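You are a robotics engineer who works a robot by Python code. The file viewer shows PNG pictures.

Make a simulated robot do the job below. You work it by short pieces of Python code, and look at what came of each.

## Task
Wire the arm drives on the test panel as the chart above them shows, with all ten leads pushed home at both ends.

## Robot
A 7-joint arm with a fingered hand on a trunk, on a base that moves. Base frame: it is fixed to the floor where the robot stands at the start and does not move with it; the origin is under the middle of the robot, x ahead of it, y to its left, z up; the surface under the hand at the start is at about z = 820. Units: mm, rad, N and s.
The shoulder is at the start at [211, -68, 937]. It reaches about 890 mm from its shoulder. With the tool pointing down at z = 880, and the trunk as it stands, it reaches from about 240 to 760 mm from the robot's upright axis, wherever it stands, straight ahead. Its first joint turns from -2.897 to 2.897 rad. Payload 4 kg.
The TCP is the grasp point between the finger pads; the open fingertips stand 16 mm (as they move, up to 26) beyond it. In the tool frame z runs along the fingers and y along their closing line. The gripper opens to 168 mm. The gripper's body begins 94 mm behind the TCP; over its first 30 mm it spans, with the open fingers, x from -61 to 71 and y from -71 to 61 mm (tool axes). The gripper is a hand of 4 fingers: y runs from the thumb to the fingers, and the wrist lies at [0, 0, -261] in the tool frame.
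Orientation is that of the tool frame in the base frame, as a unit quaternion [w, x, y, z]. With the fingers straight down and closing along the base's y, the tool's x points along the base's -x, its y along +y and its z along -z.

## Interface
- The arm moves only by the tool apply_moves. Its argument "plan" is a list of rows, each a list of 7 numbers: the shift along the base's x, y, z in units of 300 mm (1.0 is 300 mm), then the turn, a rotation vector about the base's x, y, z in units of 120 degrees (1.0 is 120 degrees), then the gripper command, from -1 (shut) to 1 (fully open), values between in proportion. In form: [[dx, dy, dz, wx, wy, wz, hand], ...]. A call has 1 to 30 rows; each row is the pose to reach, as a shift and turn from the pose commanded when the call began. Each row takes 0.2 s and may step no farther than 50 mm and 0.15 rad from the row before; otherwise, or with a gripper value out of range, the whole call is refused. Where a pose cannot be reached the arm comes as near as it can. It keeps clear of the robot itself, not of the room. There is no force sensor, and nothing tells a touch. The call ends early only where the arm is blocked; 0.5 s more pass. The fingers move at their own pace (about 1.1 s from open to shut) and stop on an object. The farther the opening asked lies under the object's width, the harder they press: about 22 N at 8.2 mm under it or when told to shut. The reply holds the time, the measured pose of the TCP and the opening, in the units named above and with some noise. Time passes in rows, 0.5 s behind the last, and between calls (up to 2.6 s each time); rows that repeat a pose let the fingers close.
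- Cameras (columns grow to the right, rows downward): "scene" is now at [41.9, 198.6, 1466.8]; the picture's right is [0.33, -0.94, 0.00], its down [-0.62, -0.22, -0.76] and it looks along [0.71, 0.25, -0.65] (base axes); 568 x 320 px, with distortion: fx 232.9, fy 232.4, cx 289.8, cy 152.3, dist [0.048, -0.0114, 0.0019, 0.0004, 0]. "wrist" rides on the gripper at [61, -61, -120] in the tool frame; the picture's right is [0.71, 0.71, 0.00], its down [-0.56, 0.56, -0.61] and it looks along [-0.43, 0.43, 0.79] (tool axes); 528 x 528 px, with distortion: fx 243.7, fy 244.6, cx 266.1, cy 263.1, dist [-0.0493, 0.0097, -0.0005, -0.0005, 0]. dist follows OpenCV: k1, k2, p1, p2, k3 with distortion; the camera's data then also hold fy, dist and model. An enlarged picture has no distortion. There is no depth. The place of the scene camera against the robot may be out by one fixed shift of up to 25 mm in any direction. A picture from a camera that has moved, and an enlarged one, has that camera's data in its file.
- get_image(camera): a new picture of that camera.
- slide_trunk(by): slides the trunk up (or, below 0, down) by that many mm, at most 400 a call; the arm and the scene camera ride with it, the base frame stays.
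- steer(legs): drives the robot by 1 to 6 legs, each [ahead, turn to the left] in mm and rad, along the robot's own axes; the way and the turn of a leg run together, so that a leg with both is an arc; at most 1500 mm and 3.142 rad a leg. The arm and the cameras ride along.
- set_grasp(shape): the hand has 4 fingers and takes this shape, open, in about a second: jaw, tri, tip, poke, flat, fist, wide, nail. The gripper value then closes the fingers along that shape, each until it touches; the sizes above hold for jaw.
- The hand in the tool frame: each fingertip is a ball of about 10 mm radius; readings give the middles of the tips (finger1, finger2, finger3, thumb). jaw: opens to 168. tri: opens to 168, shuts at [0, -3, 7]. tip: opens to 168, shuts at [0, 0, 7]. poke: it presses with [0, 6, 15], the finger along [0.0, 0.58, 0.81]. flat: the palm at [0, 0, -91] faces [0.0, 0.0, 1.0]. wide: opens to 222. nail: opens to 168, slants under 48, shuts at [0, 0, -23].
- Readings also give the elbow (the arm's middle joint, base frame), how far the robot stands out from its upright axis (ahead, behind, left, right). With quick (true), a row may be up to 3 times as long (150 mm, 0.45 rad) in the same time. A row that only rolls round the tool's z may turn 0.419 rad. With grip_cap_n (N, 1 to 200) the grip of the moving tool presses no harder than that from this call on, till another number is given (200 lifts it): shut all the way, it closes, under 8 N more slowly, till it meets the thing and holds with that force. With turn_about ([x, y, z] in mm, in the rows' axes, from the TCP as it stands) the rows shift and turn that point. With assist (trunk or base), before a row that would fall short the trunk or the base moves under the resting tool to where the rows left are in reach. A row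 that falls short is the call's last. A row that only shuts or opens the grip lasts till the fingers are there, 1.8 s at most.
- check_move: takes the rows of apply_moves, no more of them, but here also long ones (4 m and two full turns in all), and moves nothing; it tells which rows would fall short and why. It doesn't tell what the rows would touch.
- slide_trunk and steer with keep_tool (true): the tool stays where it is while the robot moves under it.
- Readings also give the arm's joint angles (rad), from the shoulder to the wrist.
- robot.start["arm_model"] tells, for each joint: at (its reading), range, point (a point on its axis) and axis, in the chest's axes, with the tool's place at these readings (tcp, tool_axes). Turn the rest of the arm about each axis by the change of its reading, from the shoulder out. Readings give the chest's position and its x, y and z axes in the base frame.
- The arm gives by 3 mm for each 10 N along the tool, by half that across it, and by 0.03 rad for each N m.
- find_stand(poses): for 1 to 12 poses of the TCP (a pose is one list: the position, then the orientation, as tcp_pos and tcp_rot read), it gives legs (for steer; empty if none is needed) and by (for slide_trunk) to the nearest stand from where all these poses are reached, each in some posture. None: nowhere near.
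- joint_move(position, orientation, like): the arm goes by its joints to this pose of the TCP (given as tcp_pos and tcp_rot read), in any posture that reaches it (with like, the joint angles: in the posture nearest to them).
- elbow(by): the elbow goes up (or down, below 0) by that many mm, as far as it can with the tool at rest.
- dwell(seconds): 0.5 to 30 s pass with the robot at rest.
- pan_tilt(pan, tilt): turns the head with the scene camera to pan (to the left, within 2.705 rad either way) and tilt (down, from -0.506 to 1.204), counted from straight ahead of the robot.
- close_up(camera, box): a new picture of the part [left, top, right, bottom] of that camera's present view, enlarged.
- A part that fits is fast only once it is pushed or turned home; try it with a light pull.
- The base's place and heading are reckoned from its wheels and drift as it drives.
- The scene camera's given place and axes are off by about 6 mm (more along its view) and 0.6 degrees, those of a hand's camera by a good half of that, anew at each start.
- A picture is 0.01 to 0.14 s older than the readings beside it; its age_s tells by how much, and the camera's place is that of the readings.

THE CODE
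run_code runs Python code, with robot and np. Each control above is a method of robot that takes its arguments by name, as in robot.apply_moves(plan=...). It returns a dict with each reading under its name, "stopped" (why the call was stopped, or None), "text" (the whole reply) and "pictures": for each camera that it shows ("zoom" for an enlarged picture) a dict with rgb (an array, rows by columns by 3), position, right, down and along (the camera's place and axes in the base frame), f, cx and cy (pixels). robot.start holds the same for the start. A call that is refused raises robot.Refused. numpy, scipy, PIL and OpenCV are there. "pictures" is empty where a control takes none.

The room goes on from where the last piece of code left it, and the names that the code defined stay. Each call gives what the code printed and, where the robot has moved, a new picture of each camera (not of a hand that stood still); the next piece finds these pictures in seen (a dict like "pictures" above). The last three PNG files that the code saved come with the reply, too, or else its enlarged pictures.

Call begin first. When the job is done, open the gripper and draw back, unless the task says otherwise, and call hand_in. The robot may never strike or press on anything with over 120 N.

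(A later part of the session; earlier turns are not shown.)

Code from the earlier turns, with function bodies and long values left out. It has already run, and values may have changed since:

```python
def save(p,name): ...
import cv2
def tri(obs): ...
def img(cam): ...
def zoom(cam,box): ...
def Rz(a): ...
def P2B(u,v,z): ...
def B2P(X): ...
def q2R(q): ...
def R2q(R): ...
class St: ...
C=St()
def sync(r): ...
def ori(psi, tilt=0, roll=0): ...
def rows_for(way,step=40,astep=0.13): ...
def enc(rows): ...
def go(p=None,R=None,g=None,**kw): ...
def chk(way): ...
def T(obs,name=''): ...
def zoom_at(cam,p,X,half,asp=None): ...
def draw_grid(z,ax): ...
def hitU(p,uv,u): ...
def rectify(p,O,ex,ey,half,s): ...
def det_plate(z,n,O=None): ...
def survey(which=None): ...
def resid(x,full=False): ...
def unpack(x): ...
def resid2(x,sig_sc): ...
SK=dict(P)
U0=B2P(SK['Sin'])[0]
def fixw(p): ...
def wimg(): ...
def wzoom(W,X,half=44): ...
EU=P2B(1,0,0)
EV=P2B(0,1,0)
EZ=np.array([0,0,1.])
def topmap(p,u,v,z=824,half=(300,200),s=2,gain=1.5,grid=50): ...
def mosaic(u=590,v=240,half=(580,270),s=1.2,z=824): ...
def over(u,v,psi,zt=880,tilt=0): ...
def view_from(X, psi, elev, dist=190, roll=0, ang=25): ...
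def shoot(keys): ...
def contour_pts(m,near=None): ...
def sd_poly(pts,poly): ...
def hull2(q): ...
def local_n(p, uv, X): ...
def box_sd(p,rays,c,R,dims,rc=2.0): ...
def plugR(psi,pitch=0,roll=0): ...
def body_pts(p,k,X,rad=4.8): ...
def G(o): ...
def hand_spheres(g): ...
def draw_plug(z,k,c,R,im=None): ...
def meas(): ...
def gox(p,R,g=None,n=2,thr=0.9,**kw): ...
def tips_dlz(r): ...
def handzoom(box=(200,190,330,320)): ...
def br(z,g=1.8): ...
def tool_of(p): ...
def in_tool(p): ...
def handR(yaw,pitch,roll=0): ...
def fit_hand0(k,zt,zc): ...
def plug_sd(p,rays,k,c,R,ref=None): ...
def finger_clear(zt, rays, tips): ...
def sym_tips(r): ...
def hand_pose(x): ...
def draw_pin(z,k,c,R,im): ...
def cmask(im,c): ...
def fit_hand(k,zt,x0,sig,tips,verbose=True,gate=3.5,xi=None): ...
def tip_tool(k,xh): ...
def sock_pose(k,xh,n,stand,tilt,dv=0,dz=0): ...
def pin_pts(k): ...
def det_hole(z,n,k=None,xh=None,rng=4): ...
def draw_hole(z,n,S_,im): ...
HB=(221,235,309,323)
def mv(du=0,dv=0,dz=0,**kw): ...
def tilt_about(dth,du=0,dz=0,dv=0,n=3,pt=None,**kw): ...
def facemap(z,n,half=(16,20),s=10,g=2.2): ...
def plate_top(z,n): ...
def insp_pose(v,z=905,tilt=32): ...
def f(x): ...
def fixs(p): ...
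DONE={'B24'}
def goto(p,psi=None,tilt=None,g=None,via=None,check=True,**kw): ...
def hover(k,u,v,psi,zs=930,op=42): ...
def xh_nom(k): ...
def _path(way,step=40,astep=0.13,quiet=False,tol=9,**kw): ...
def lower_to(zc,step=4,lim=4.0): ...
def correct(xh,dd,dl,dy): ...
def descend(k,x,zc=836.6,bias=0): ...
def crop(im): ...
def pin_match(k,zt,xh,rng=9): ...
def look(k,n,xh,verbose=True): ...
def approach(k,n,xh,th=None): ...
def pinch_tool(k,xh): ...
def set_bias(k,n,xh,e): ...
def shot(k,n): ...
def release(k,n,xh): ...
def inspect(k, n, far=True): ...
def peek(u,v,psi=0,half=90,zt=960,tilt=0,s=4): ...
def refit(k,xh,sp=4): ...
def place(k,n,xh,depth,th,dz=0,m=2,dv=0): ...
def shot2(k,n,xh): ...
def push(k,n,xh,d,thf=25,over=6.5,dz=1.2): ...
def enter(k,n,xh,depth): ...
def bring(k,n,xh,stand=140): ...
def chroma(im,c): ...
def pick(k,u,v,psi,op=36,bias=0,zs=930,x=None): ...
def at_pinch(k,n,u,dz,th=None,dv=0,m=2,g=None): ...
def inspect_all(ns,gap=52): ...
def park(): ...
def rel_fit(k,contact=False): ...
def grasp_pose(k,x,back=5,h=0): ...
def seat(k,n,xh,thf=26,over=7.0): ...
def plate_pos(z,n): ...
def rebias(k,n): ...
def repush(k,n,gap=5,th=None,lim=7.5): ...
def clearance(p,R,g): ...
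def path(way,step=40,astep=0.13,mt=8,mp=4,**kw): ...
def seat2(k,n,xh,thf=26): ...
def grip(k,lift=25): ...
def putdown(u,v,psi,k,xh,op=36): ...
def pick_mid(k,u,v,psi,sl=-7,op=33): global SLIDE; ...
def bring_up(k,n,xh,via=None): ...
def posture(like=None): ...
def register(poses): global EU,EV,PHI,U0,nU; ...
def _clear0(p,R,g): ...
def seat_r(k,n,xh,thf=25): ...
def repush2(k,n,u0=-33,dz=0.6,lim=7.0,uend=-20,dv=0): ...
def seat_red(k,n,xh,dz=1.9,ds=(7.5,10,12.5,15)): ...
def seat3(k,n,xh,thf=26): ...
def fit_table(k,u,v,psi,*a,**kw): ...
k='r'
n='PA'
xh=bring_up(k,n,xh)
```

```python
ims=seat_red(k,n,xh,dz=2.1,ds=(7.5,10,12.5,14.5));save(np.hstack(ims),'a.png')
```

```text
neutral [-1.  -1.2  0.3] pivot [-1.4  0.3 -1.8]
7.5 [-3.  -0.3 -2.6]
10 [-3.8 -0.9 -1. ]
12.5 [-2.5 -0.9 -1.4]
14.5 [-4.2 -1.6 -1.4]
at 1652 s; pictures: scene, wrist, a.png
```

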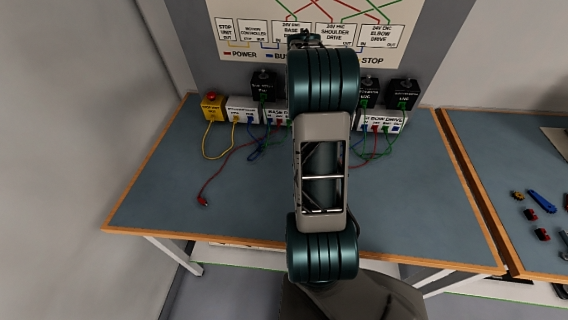

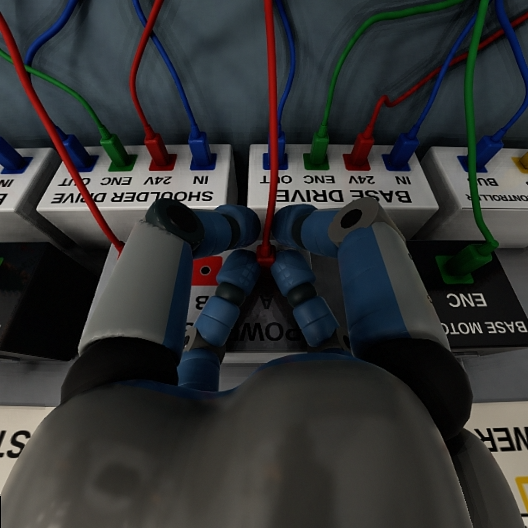

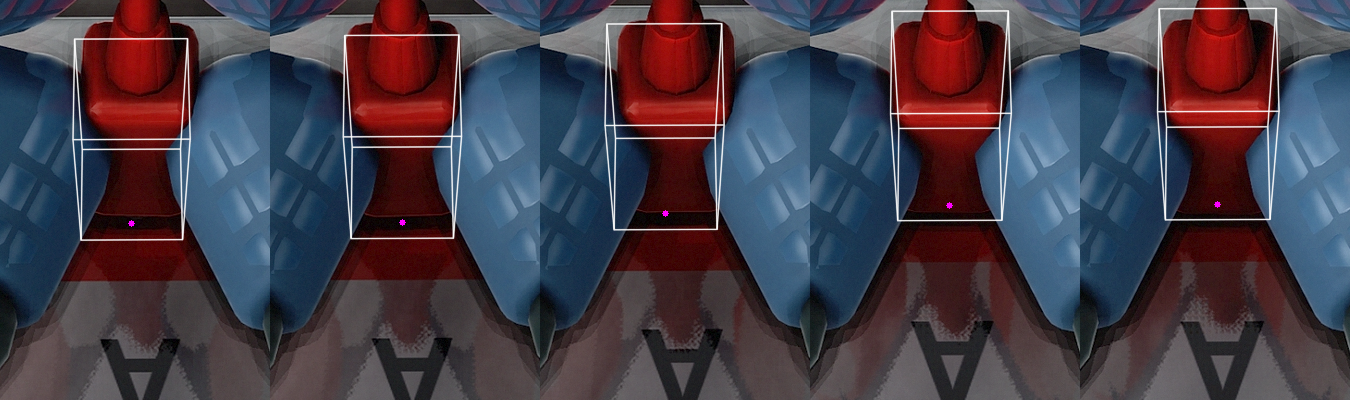

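```python
ims=[]
for d in (16,17.5):
    e=place(k,n,xh,d,25,2.3);print(d,e.round(1));ims.append(shot(k,n))
    if e[0]<C.neutral[0]-5.5: break
save(np.hstack(ims),'a.png')
```

```text
16 [-5.5 -1.3 -1.6]
17.5 [-6.7 -1.2 -1.7]
at 1655 s; pictures: scene, wrist, a.png
```

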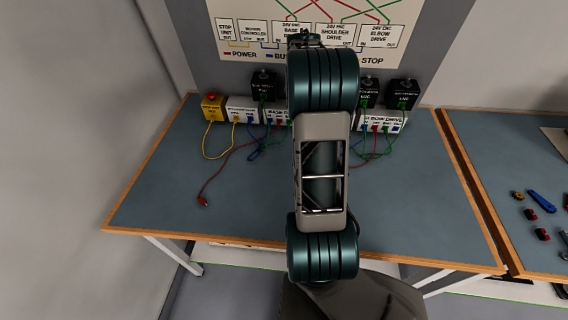

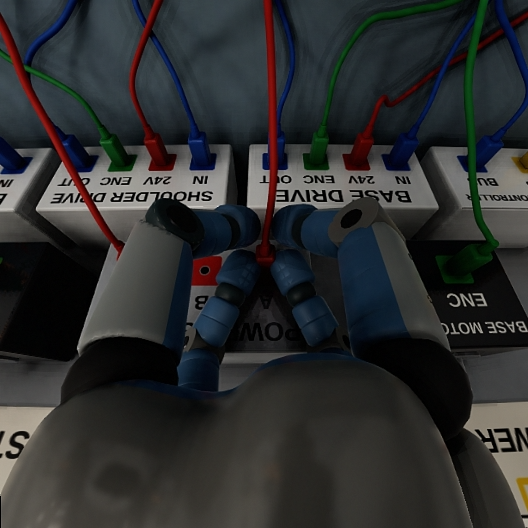

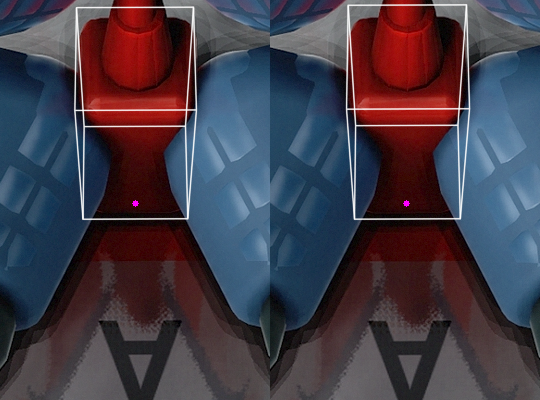

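```python
im=release(k,n,xh);C.cur=None;save(im,'b.png')
goto(P2B(650,230,1080),0,5,mp=2)
a=peek(650,380,half=150,s=2.6,zt=1050);b=peek(640,190,half=150,s=2.6,zt=1060)
save(np.hstack([a,b]),'a.png')
```

```text
at 1664 s; pictures: scene, wrist, b.png, a.png
```

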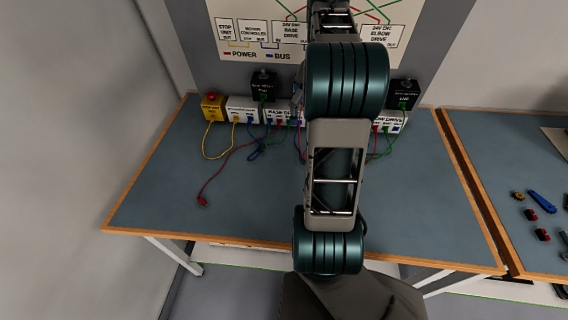

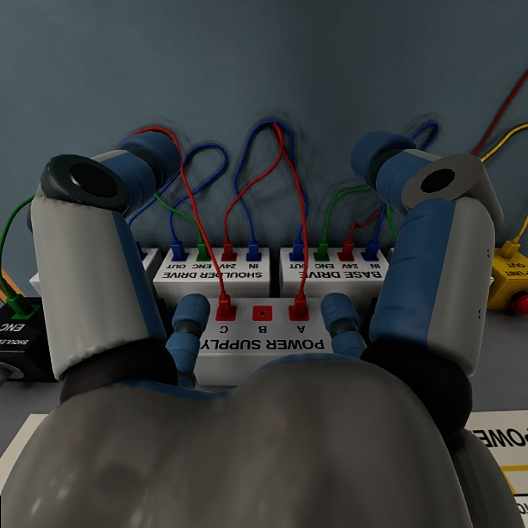

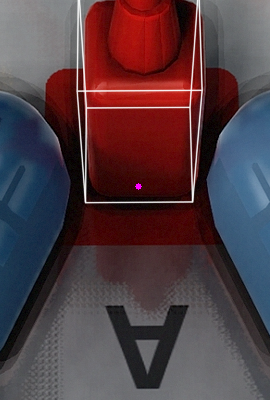

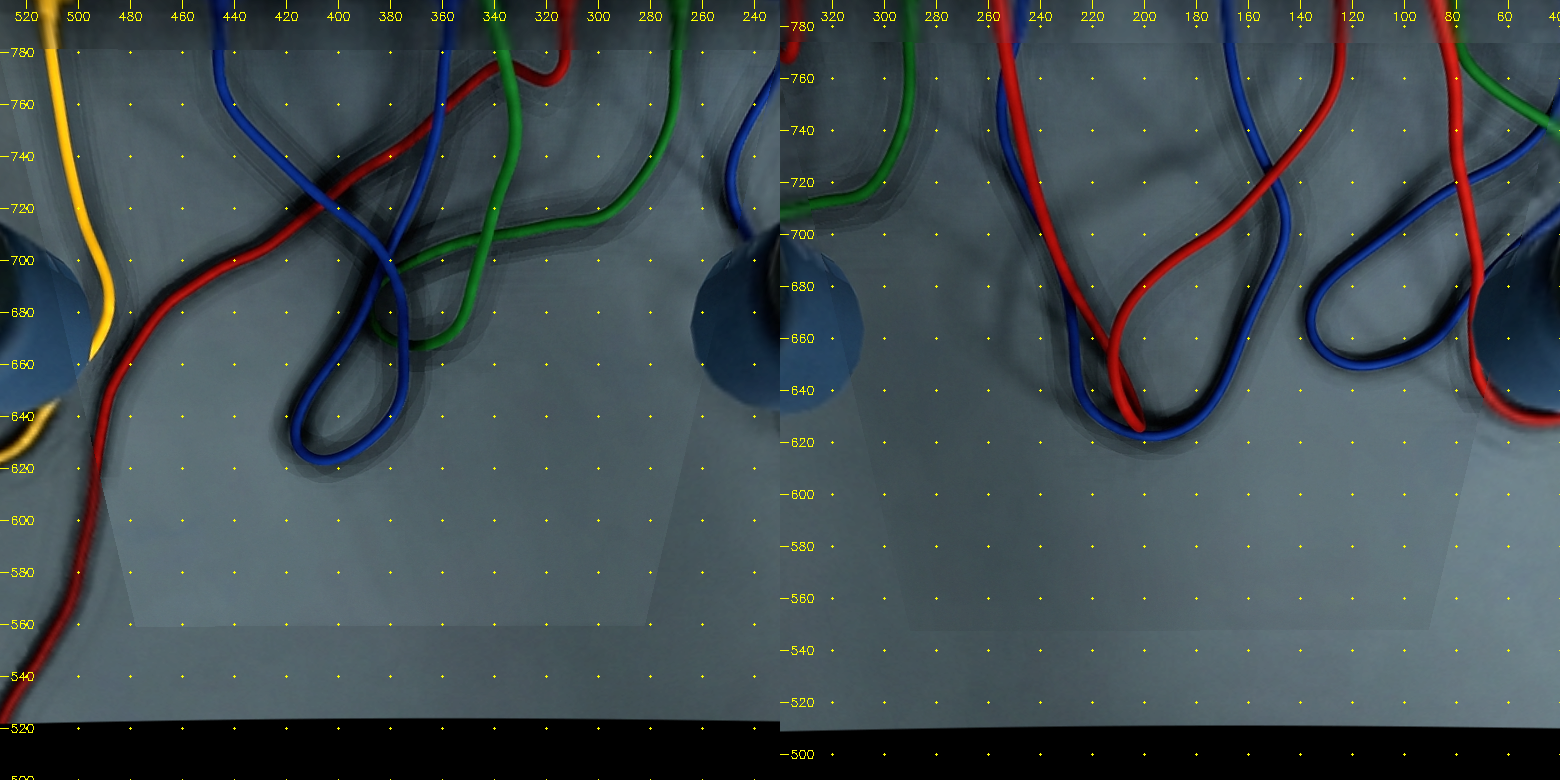

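```python
k='r';goto(P2B(500,480,1000),-40,0,G(33))
x=hover(k,442.5,524,-118,zs=930,op=33);print(x,C.last['joint angles']);save(C.dbg,'a.png')
```

```text
plug r [ 442.16  523.58 -120.27] inl 0.94
[ 442.16  523.58 -120.27] [-1.593, 0.761, 0.75, 1.459, 0.0, 0.934, 2.11]
at 1671 s; pictures: scene, wrist, a.png
```

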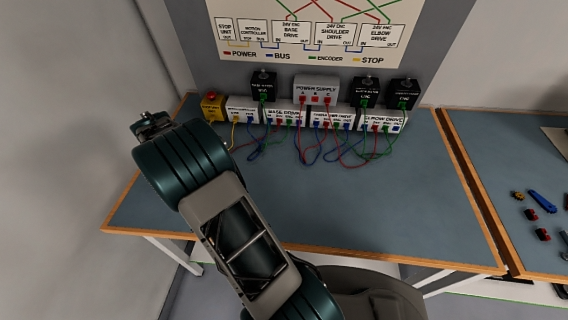

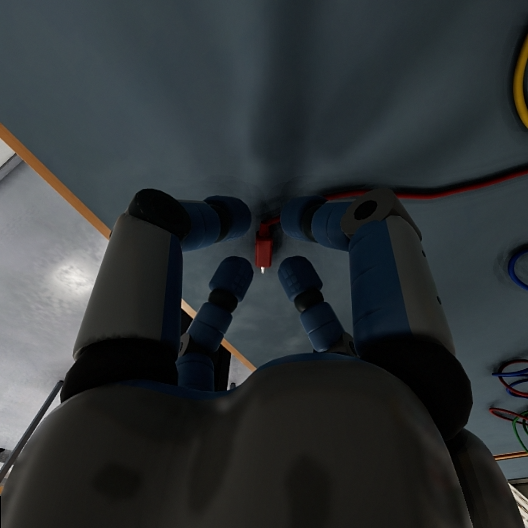

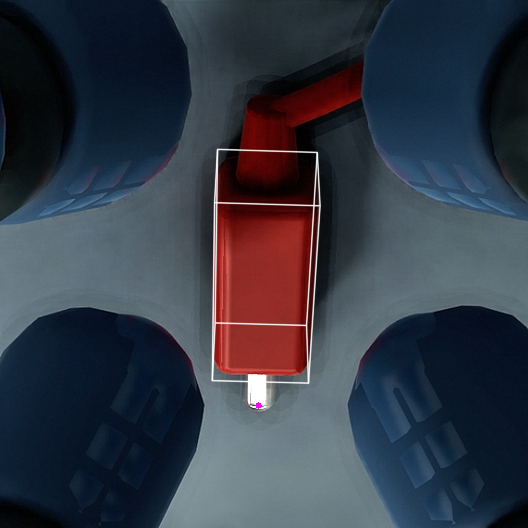

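```python
xh=pick(k,0,0,0,x=x);print(xh,C.last['joint angles'])
```

```text
hand [24.76  0.23 11.45  0.38 -0.01  0.01] n 353 inl 0.96 tip [48.26  0.39 11.46]
tcp z 838.2 [6.6 6.5 6.9 7.5]
[[-12.9, 12.5, 5.2], [13.8, 14.5, 7.1], [13.9, -13.6, 7.9], [-12.7, -12.4, 6.4]]
hand [21.92 -0.32 11.47 -0.39 -0.15 -0.14] n 175 inl 0.69 tip [45.42 -0.48 11.54]
[21.92 -0.32 11.47 -0.39 -0.15 -0.14] [-1.583, 0.745, 0.757, 1.454, 0.0, 0.932, 2.159]
at 1682 s; pictures: scene, wrist, b.png
```

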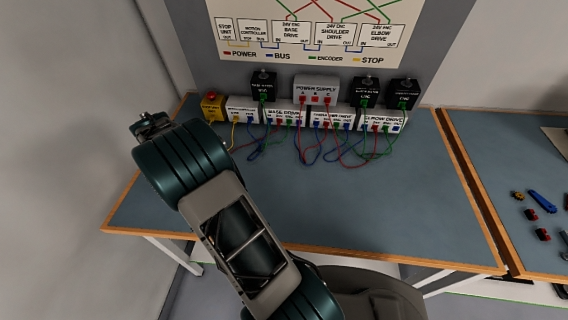

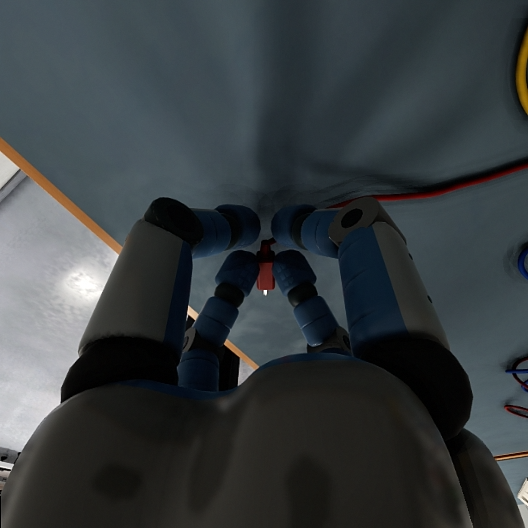

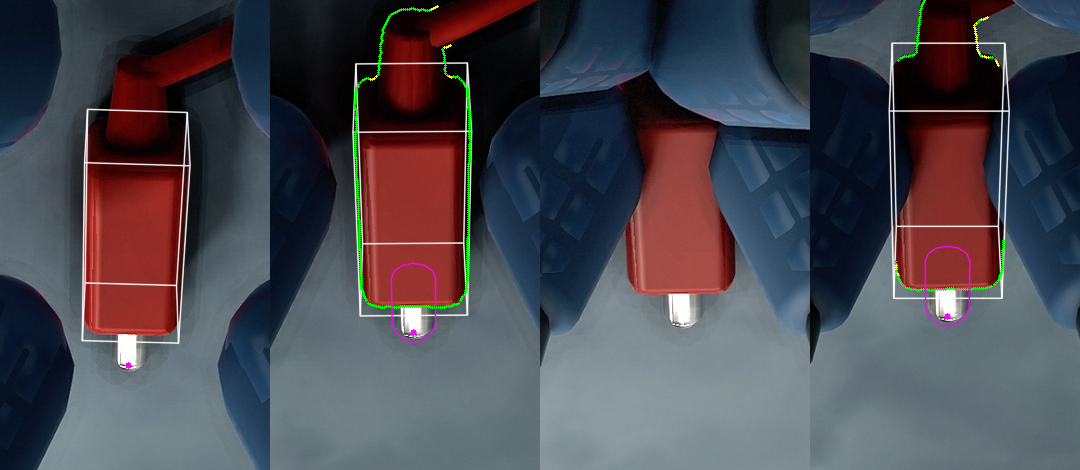

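```python
goto(P2B(455,440,875),-125,step=15);goto(P2B(470,345,880),-125,step=15);goto(P2B(505,270,900),-110,step=12);robot.dwell(seconds=0.5)
save(crop(br(handzoom(HB))),'a.png')
```

```text
at 1688 s; pictures: scene, wrist, a.png
```

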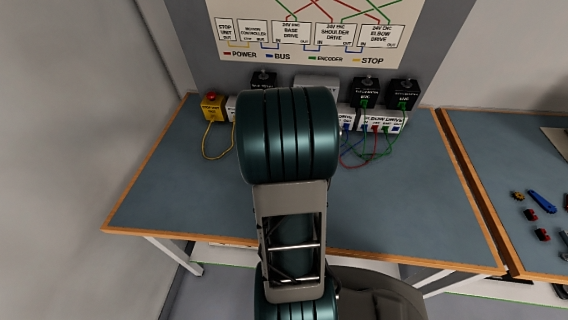

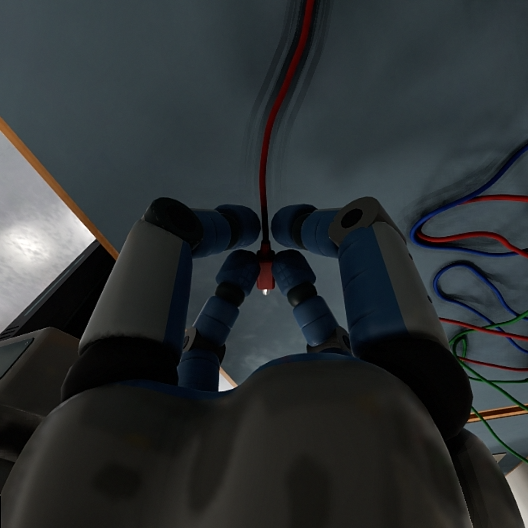

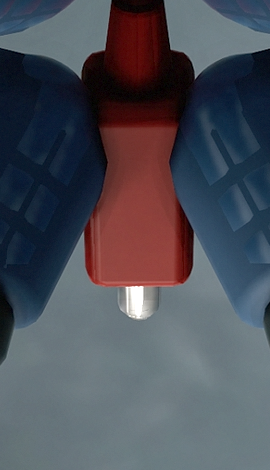

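```python
goto(P2B(555,235,945),-65,step=12);goto(P2B(600,200,980),-15,step=12);goto(P2B(615,188,988),0,step=12);robot.dwell(seconds=0.5)
save(crop(br(handzoom(HB))),'a.png')
```

```text
at 1694 s; pictures: scene, wrist, a.png
```

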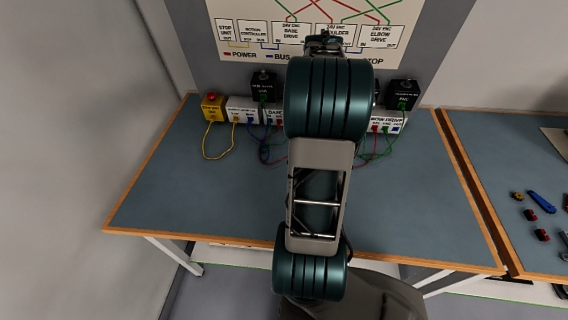

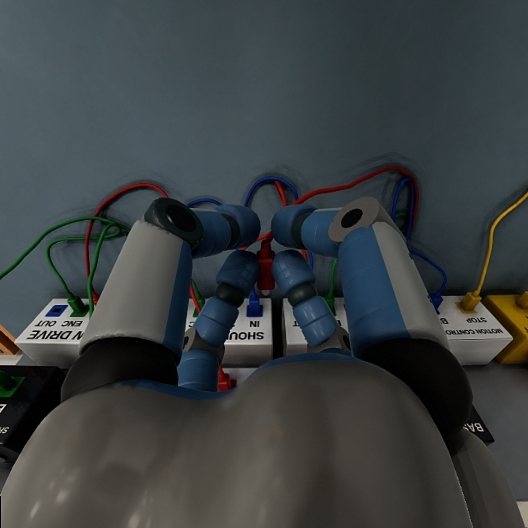

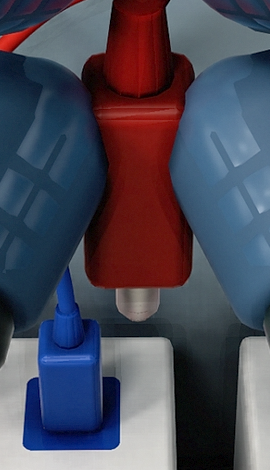

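```python
n='PB';C.cur=n;xh=bring_up(k,n,xh);save(C.bim,'a.png')
```

```text
refit [21.81 -0.22 11.76 -0.55 -2.1  -0.02] shift [ 0 -4] 3.13 tip [45.3  -0.44 12.62]
tip-hole [-14.26  -2.39   0.17] off [-0.08 -1.17] r-c [-1.75 -2.49 -0.74] sc 40 1.00
tip-hole [-8.86  0.06 -0.44] off [1.5  0.75] r-c [-0.52 -0.82  0.15] sc 32 0.90
tip-hole [-5.8  -0.34 -0.21] off [-0.08 -1.  ] r-c [-0.88 -2.75 -1.51] sc 34 0.75
tip-hole [-3.84  0.11  0.34] off [ 0.42 -0.67] r-c [-1.1  -2.14 -0.62] sc 30 0.66
tip-hole [-2.57  0.44  0.11] off [-0.17 -0.83] r-c [-1.59 -2.28 -0.45] sc 33 0.64
bias [-0.83 -2.11 -0.04]
tip-hole [ 0.4   0.33 -0.08] off [-0.25  0.  ] r-c [-1.07 -2.2  -0.28] sc 30 0.58
tip-hole [ 2.69  0.82 -0.21] off [-0.17 -0.67] r-c [-2.31 -1.43 -0.99] sc 29 0.32
bias [-1.13 -1.68 -0.44]
at 1707 s; pictures: scene, wrist, a.png
```

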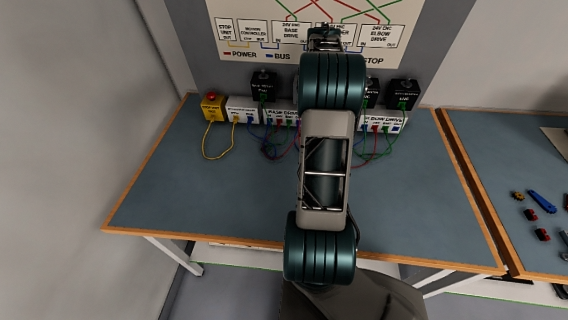

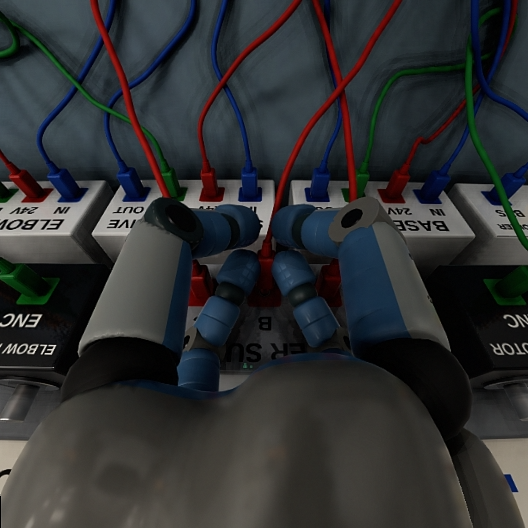

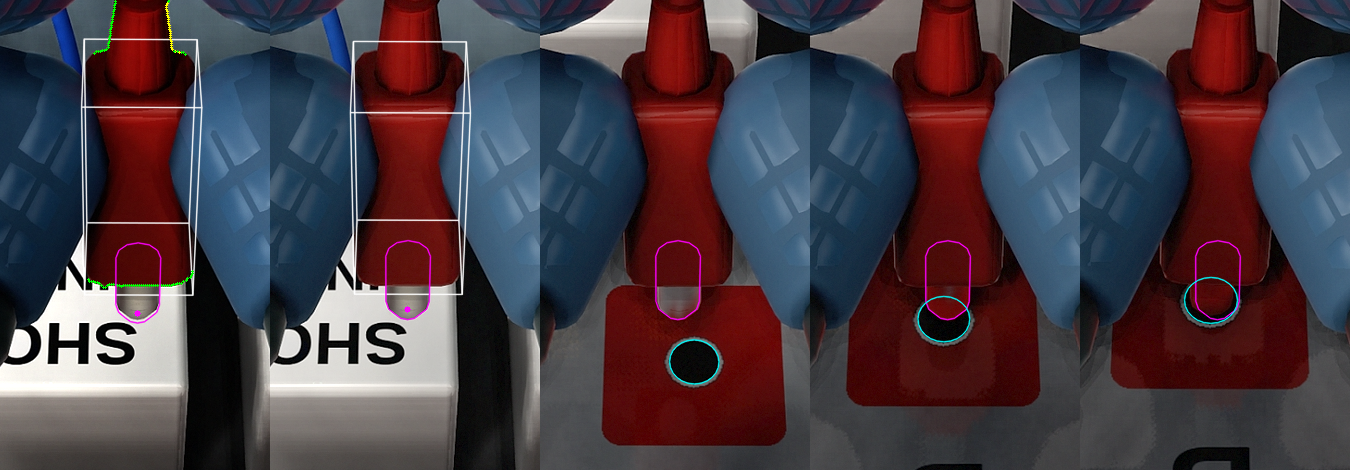

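```python
mv(0.3,-1.2,0.6);robot.dwell(seconds=0.5);e=look(k,n,xh);a=crop(C.dbg);b=crop(br(C.z,2.2));save(np.hstack([a,b]),'a.png')
```

```text
tip-hole [3.32 0.4  1.15] off [-0.25 -1.58] r-c [-1.48 -0.73 -1.44] sc 12 0.03
at 1708 s; pictures: scene, wrist, a.png
```

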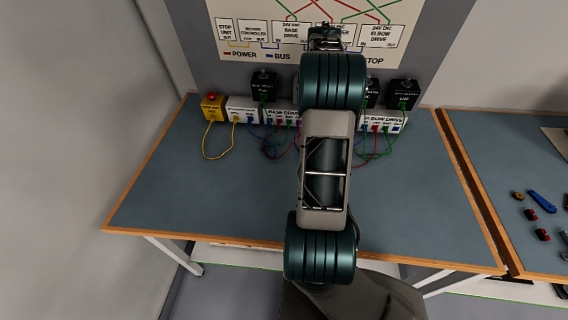

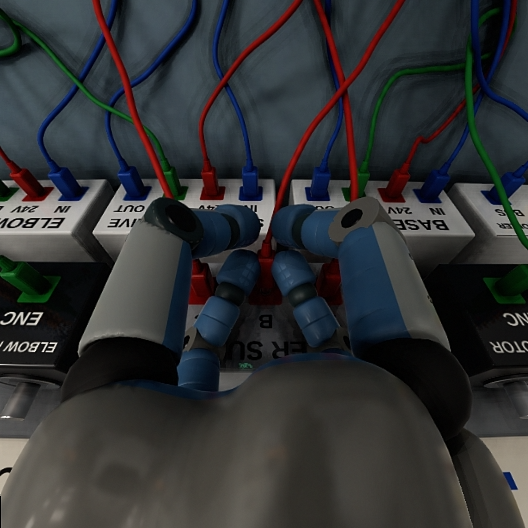

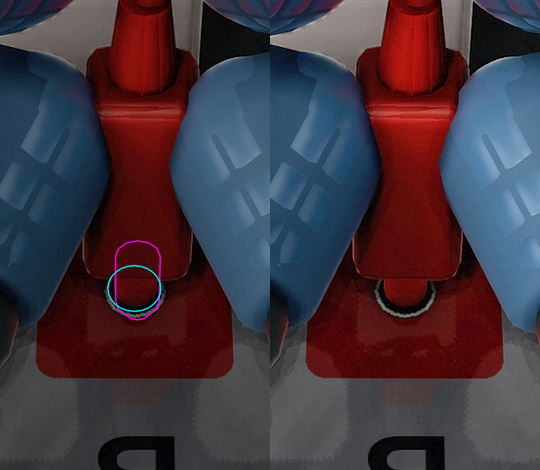

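```python
C.bias[1]=-1.2
ims=seat_red(k,n,xh,dz=2.1,ds=(7.5,10));save(np.hstack(ims),'a.png')
```

```text
neutral [-1.  -2.  -0.6] pivot [-0.8 -1.3 -1.5]
7.5 [-2.5 -1.3 -2. ]
10 [-3.4 -1.7 -0.7]
at 1713 s; pictures: scene, wrist, a.png
```

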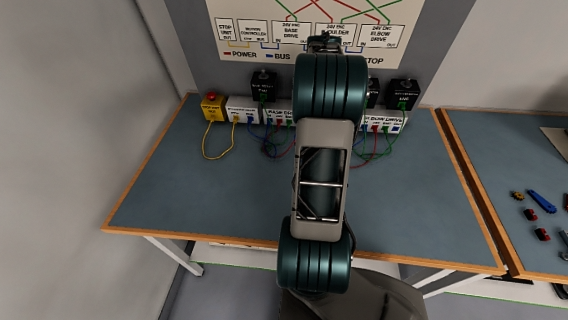

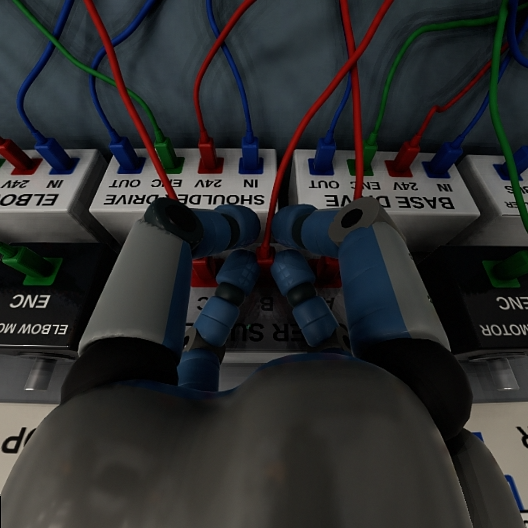

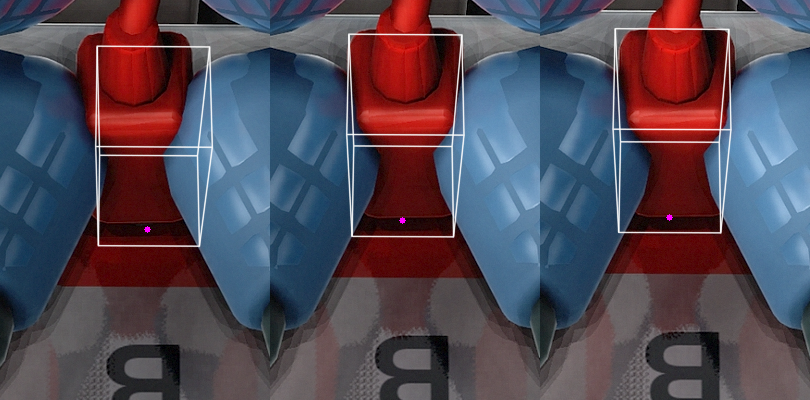

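```python
ims=[]
for d in (12.5,14.5,16,17.5):
    e=place(k,n,xh,d,25,2.2);print(d,e.round(1));ims.append(shot(k,n))
    if e[0]<C.neutral[0]-5.5: break
save(np.hstack(ims),'a.png')
```

```text
12.5 [-3.4 -2.2  0.1]
14.5 [-3.3 -0.2 -1. ]
16 [-4.5 -0.2 -1. ]
17.5 [-5.8 -0.1 -0.9]
at 1718 s; pictures: scene, wrist, a.png
```

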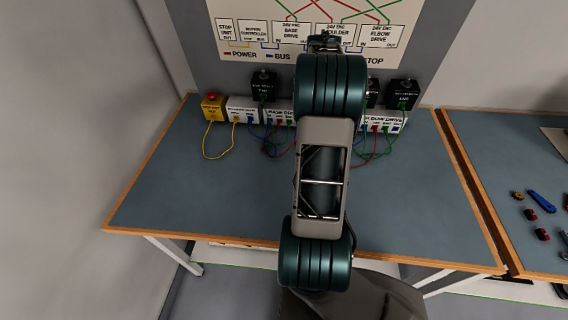

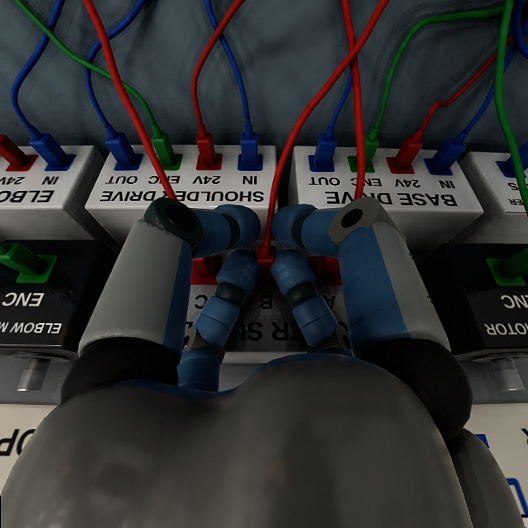

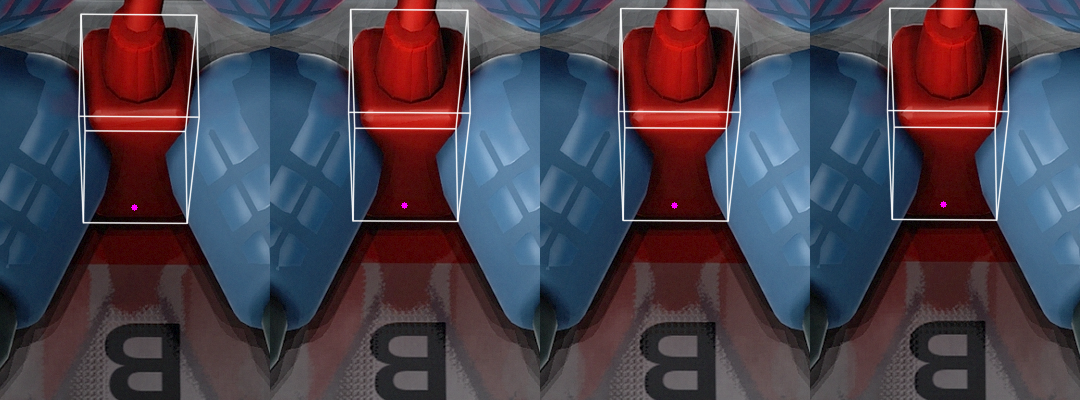

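```python
im=release(k,n,xh);C.cur=None;save(im,'b.png')
goto(P2B(650,185,1085),0,15,mp=2)
print(sorted(DONE),len(DONE))
print({a:B2P(b).round(1).tolist() for a,b in SK.items()})
```

```text
['B24', 'BM', 'Benc', 'Bin', 'Bout', 'E24', 'EM', 'Eenc', 'Ein', 'MCbus', 'MCstop', 'PA', 'PB', 'PC', 'S24', 'SM', 'STOP', 'Senc', 'Sin', 'Sout'] 20
{'MCstop': [811.4, 499.5, 860.1], 'MCbus': [811.4, 439.5, 860.1], 'Bin': [811.4, 359.7, 860.1], 'B24': [811.4, 319.7, 860.1], 'Benc': [811.4, 279.7, 860.1], 'Bout': [811.4, 239.7, 860.1], 'Sin': [811.4, 169.8, 860.1], 'S24': [811.4, 129.8, 860.1], 'Senc': [811.4, 89.8, 860.1], 'Sout': [811.4, 49.8, 860.1], 'Ein': [811.4, -20.1, 860.1], 'E24': [811.4, -60.1, 860.1], 'Eenc': [811.4, -100.0, 860.1], 'Eout': [811.4, -140.0, 860.1], 'BM': [811.4, 374.7, 978.0], 'PA': [811.4, 229.8, 978.0], 'PB': [811.4, 184.8, 978.0], 'PC': [811.4, 139.8, 978.0], 'EM': [811.4, 9.8, 978.0], 'SM': [811.4, -120.0, 978.0], 'STOP': [811.4, 595.0, 860.1]}
at 1723 s; pictures: scene, wrist, b.png
```

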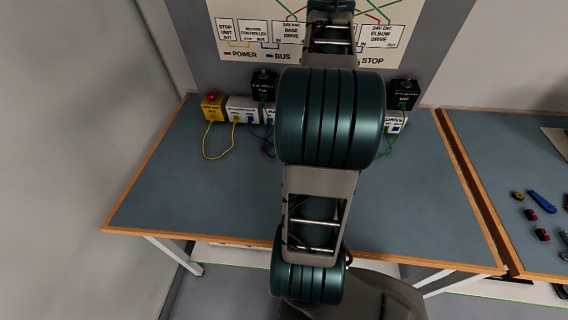

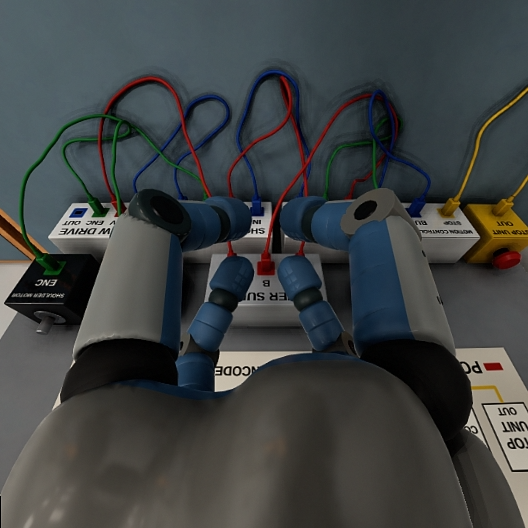

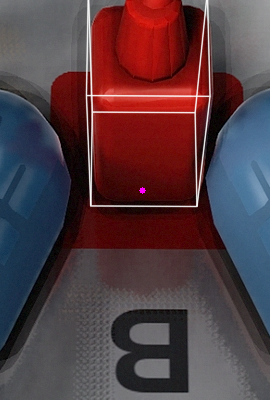

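```python
goto(P2B(670,185,1085),0,32,G(40),mp=4)
way=[(None,ori(0,32,90),None),(None,ori(0,32,180),None),(P2B(U0-55,185,1040),ori(0,32,180),None)]
print(chk([(C.p,ori(0,32,90),None),(C.p,ori(0,32,175),None),(P2B(U0-55,185,1040),ori(0,32,175),None)]))
print(clearance(P2B(U0-55,185,1040),ori(0,32,180),G(40)))
path(way,quiet=True);robot.dwell(seconds=0.5);print(C.last['joint angles'])
def gz(names,s=7):
    W=wimg();ims=[]
    for n_ in names:
        z=wzoom(W,SK[n_]-14*EU)
        im=br(dict(rgb=rectify(z,SK[n_]-14*EU+6.5*EZ,-EV,-EU,(17,26),s)),1.9)
        for u_ in (0,-28):
            y=int((26-14-u_)*s);cv2.line(im,(0,y),(22,y),(255,255,0),1);cv2.line(im,(im.shape[1]-22,y),(im.shape[1],y),(255,255,0),1)
        cv2.putText(im,n_,(4,im.shape[0]-8),0,0.7,(255,255,255),2);ims.append(im);C.zz[n_]=z
    return ims
save(np.hstack(gz(['BM','PB','EM','Bout','Sin','S24'])),'a.png')
```

```text
every row is in reach
fingertips at the last pose, as now bent (base frame): [[677.0, 419.0, 1046.0], [646.0, 404.0, 1024.0], [629.0, 442.0, 1022.0], [661.0, 457.0, 1043.0]]
((np.float64(192.8), 'tip'), (np.float64(23.0), 'cap'), np.float64(622.2170839830362))
[-1.136, 1.154, 0.328, 1.641, -0.01, 0.62, 2.349]
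at 1732 s; pictures: scene, wrist, a.png
```

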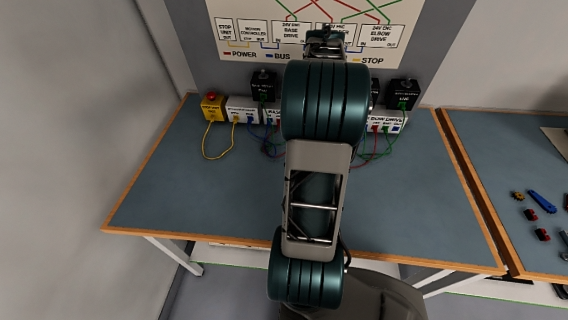

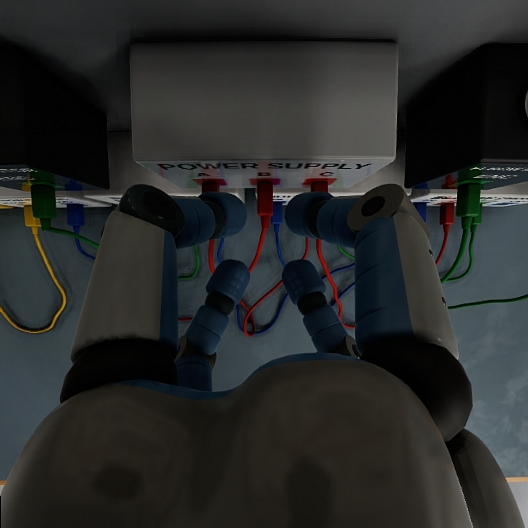

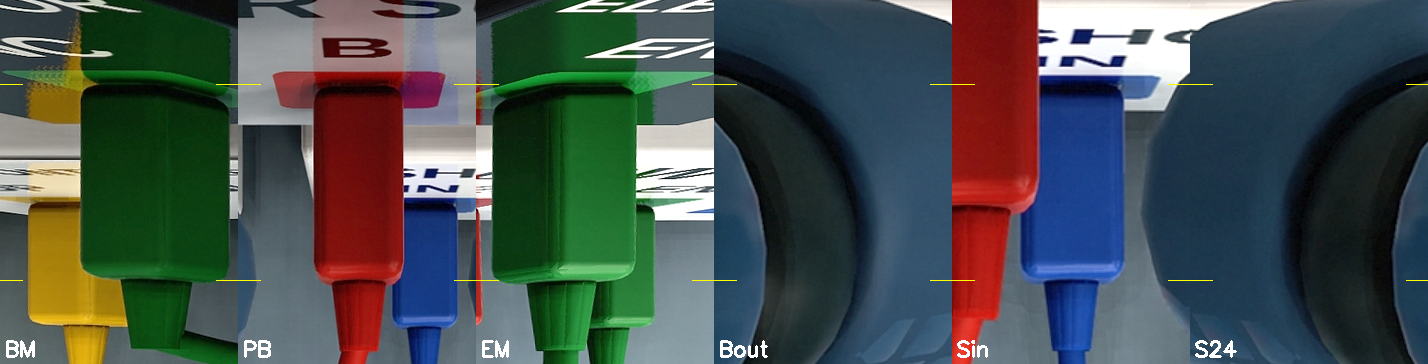

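```python
GZ={}
def at_v(v,names):
    path([(P2B(U0-55,v,1040),ori(0,32,180),None)],quiet=True);robot.dwell(seconds=0.5)
    for a,b in zip(names,gz(names)): GZ[a]=b
at_v(185,['MCbus','PB','Sin'])
for v,names in [(230,['PA']),(255,['Bout']),(280,['Benc','MCstop','STOP']),(320,['B24']),(345,['Bin'])]: at_v(v,names)
print(C.last['joint angles'])
at_v(185,['BM'])
for v,names in [(140,['PC']),(115,['S24']),(90,['Senc']),(50,['Sout']),(10,['EM']),(-25,['Ein']),(-60,['E24']),(-92,['Eenc']),(-120,['SM'])]: at_v(v,names)
rows=[['STOP','MCstop','MCbus','Bin','B24'],['Benc','Bout','Sin','S24','Senc'],['Sout','Ein','E24','Eenc','BM'],['PA','PB','PC','EM','SM']]
save(np.vstack([np.hstack([GZ[a] for a in r]) for r in rows[:2]]),'a.png');save(np.vstack([np.hstack([GZ[a] for a in r]) for r in rows[2:]]),'b.png')
```

```text
[-1.222, 0.829, 0.48, 1.41, 0.272, 0.71, 2.519]
at 1752 s; pictures: scene, wrist, a.png, b.png
```

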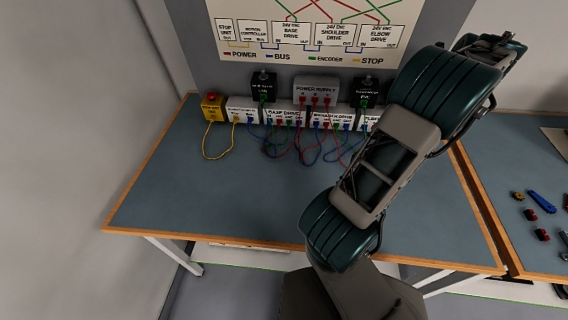

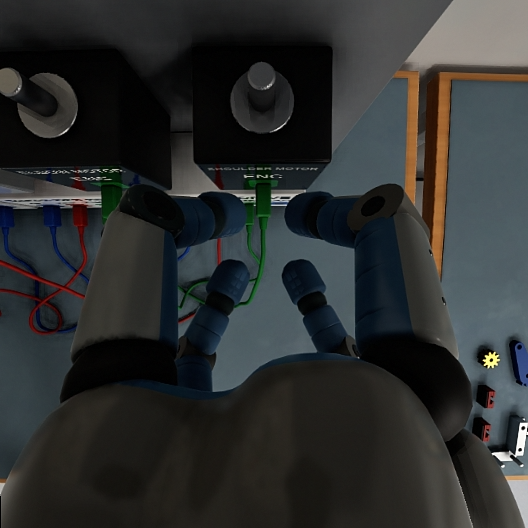

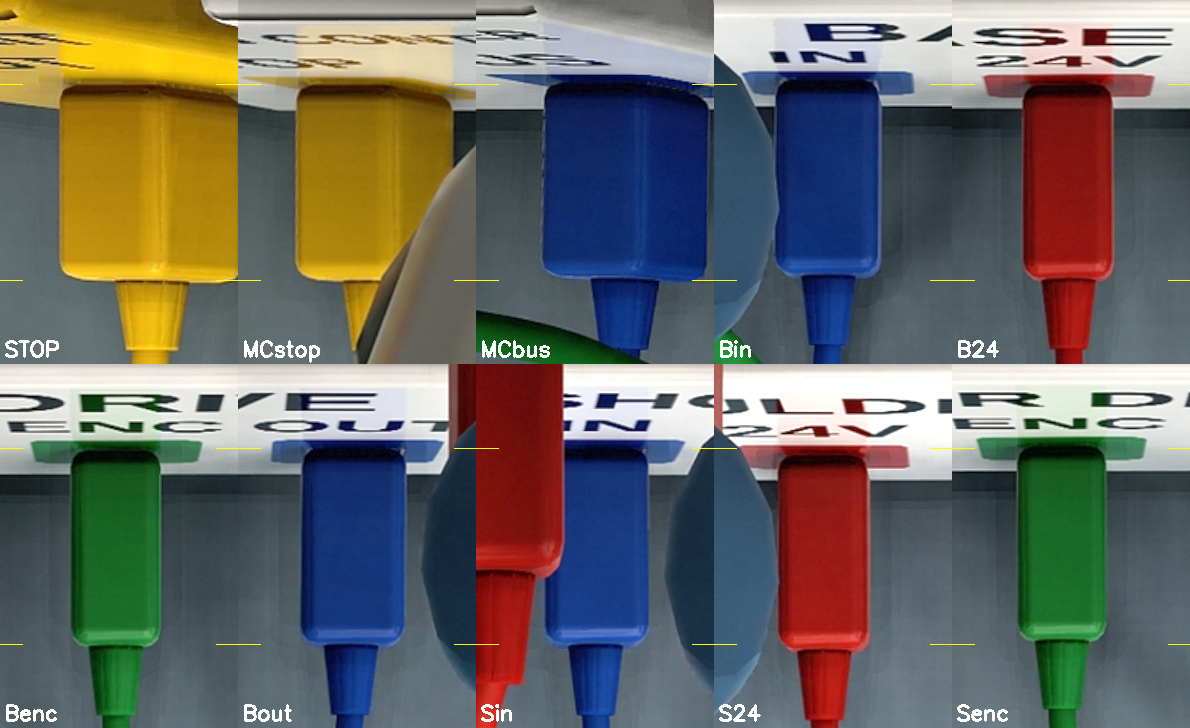

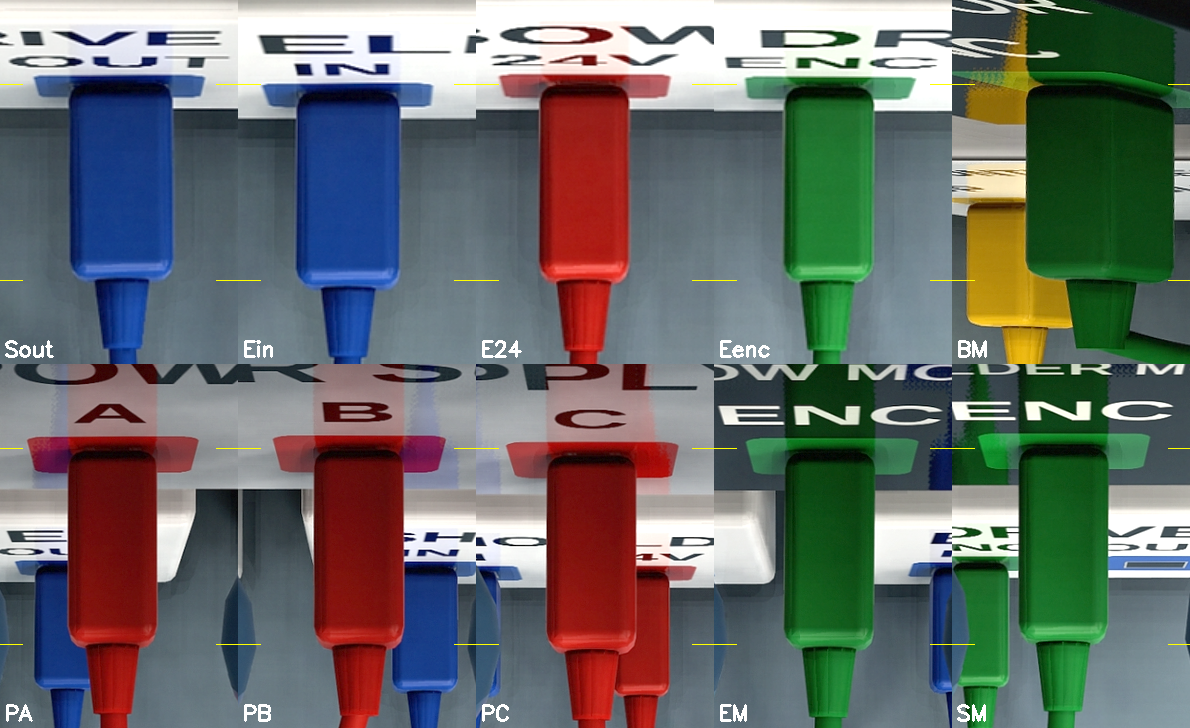

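```python
path([(P2B(660,-120,1100),None,None),(None,ori(0,32,90),None),(None,ori(0,20,0),None)],quiet=True);C.psi=0;C.tilt=20
goto(P2B(600,100,1120),0,12,G(168));robot.dwell(seconds=0.5);W1=wimg()
goto(P2B(520,-250,1130),-30,0);r=robot.dwell(seconds=2)
print(r['tcp_pos'],r['text'][:400])
a=zoom('scene',(190,60,310,170))['rgb'];b=zoom('scene',(295,65,425,180))['rgb']
print(a.shape,b.shape)
save(cv2.resize(br(dict(rgb=a),1.4),None,fx=2,fy=2,interpolation=cv2.INTER_CUBIC),'a.png');save(cv2.resize(br(dict(rgb=b),1.4),None,fx=2,fy=2,interpolation=cv2.INTER_CUBIC),'b.png');save(cv2.resize(br(W1,1.3)[100:400],None,fx=2.6,fy=2.6,interpolation=cv2.INTER_CUBIC)[::-1,::-1].copy(),'c.png')
```

```text
[574.0, -60.2, 1127.0] time: 1765.4
tcp_pos: [574.0, -60.2, 1127.0]
tcp_rot: [0.001, 0.464, 0.886, 0.001]
opening: 167.6
shape: jaw
fingertips: [[93.6, 0.2, 7.5], [0.1, 94.2, 7.6], [-93.4, -0.4, 7.2], [0.1, -92.8, 6.7]]
joint angles: [0.049, 1.058, 0.15, 1.422, -0.744, 1.566, -0.62]
elbow: [344.0, 85.2, 1351.8]
trunk travel left (down, up): [-584.0, 6.0]
robot x, y, heading: [74.8, 71.6, 0.35]
stands out: [529.0, 263.0,
(319, 568, 3) (319, 568, 3)
at 1765 s; pictures: scene, wrist, a.png, b.png, c.png
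```

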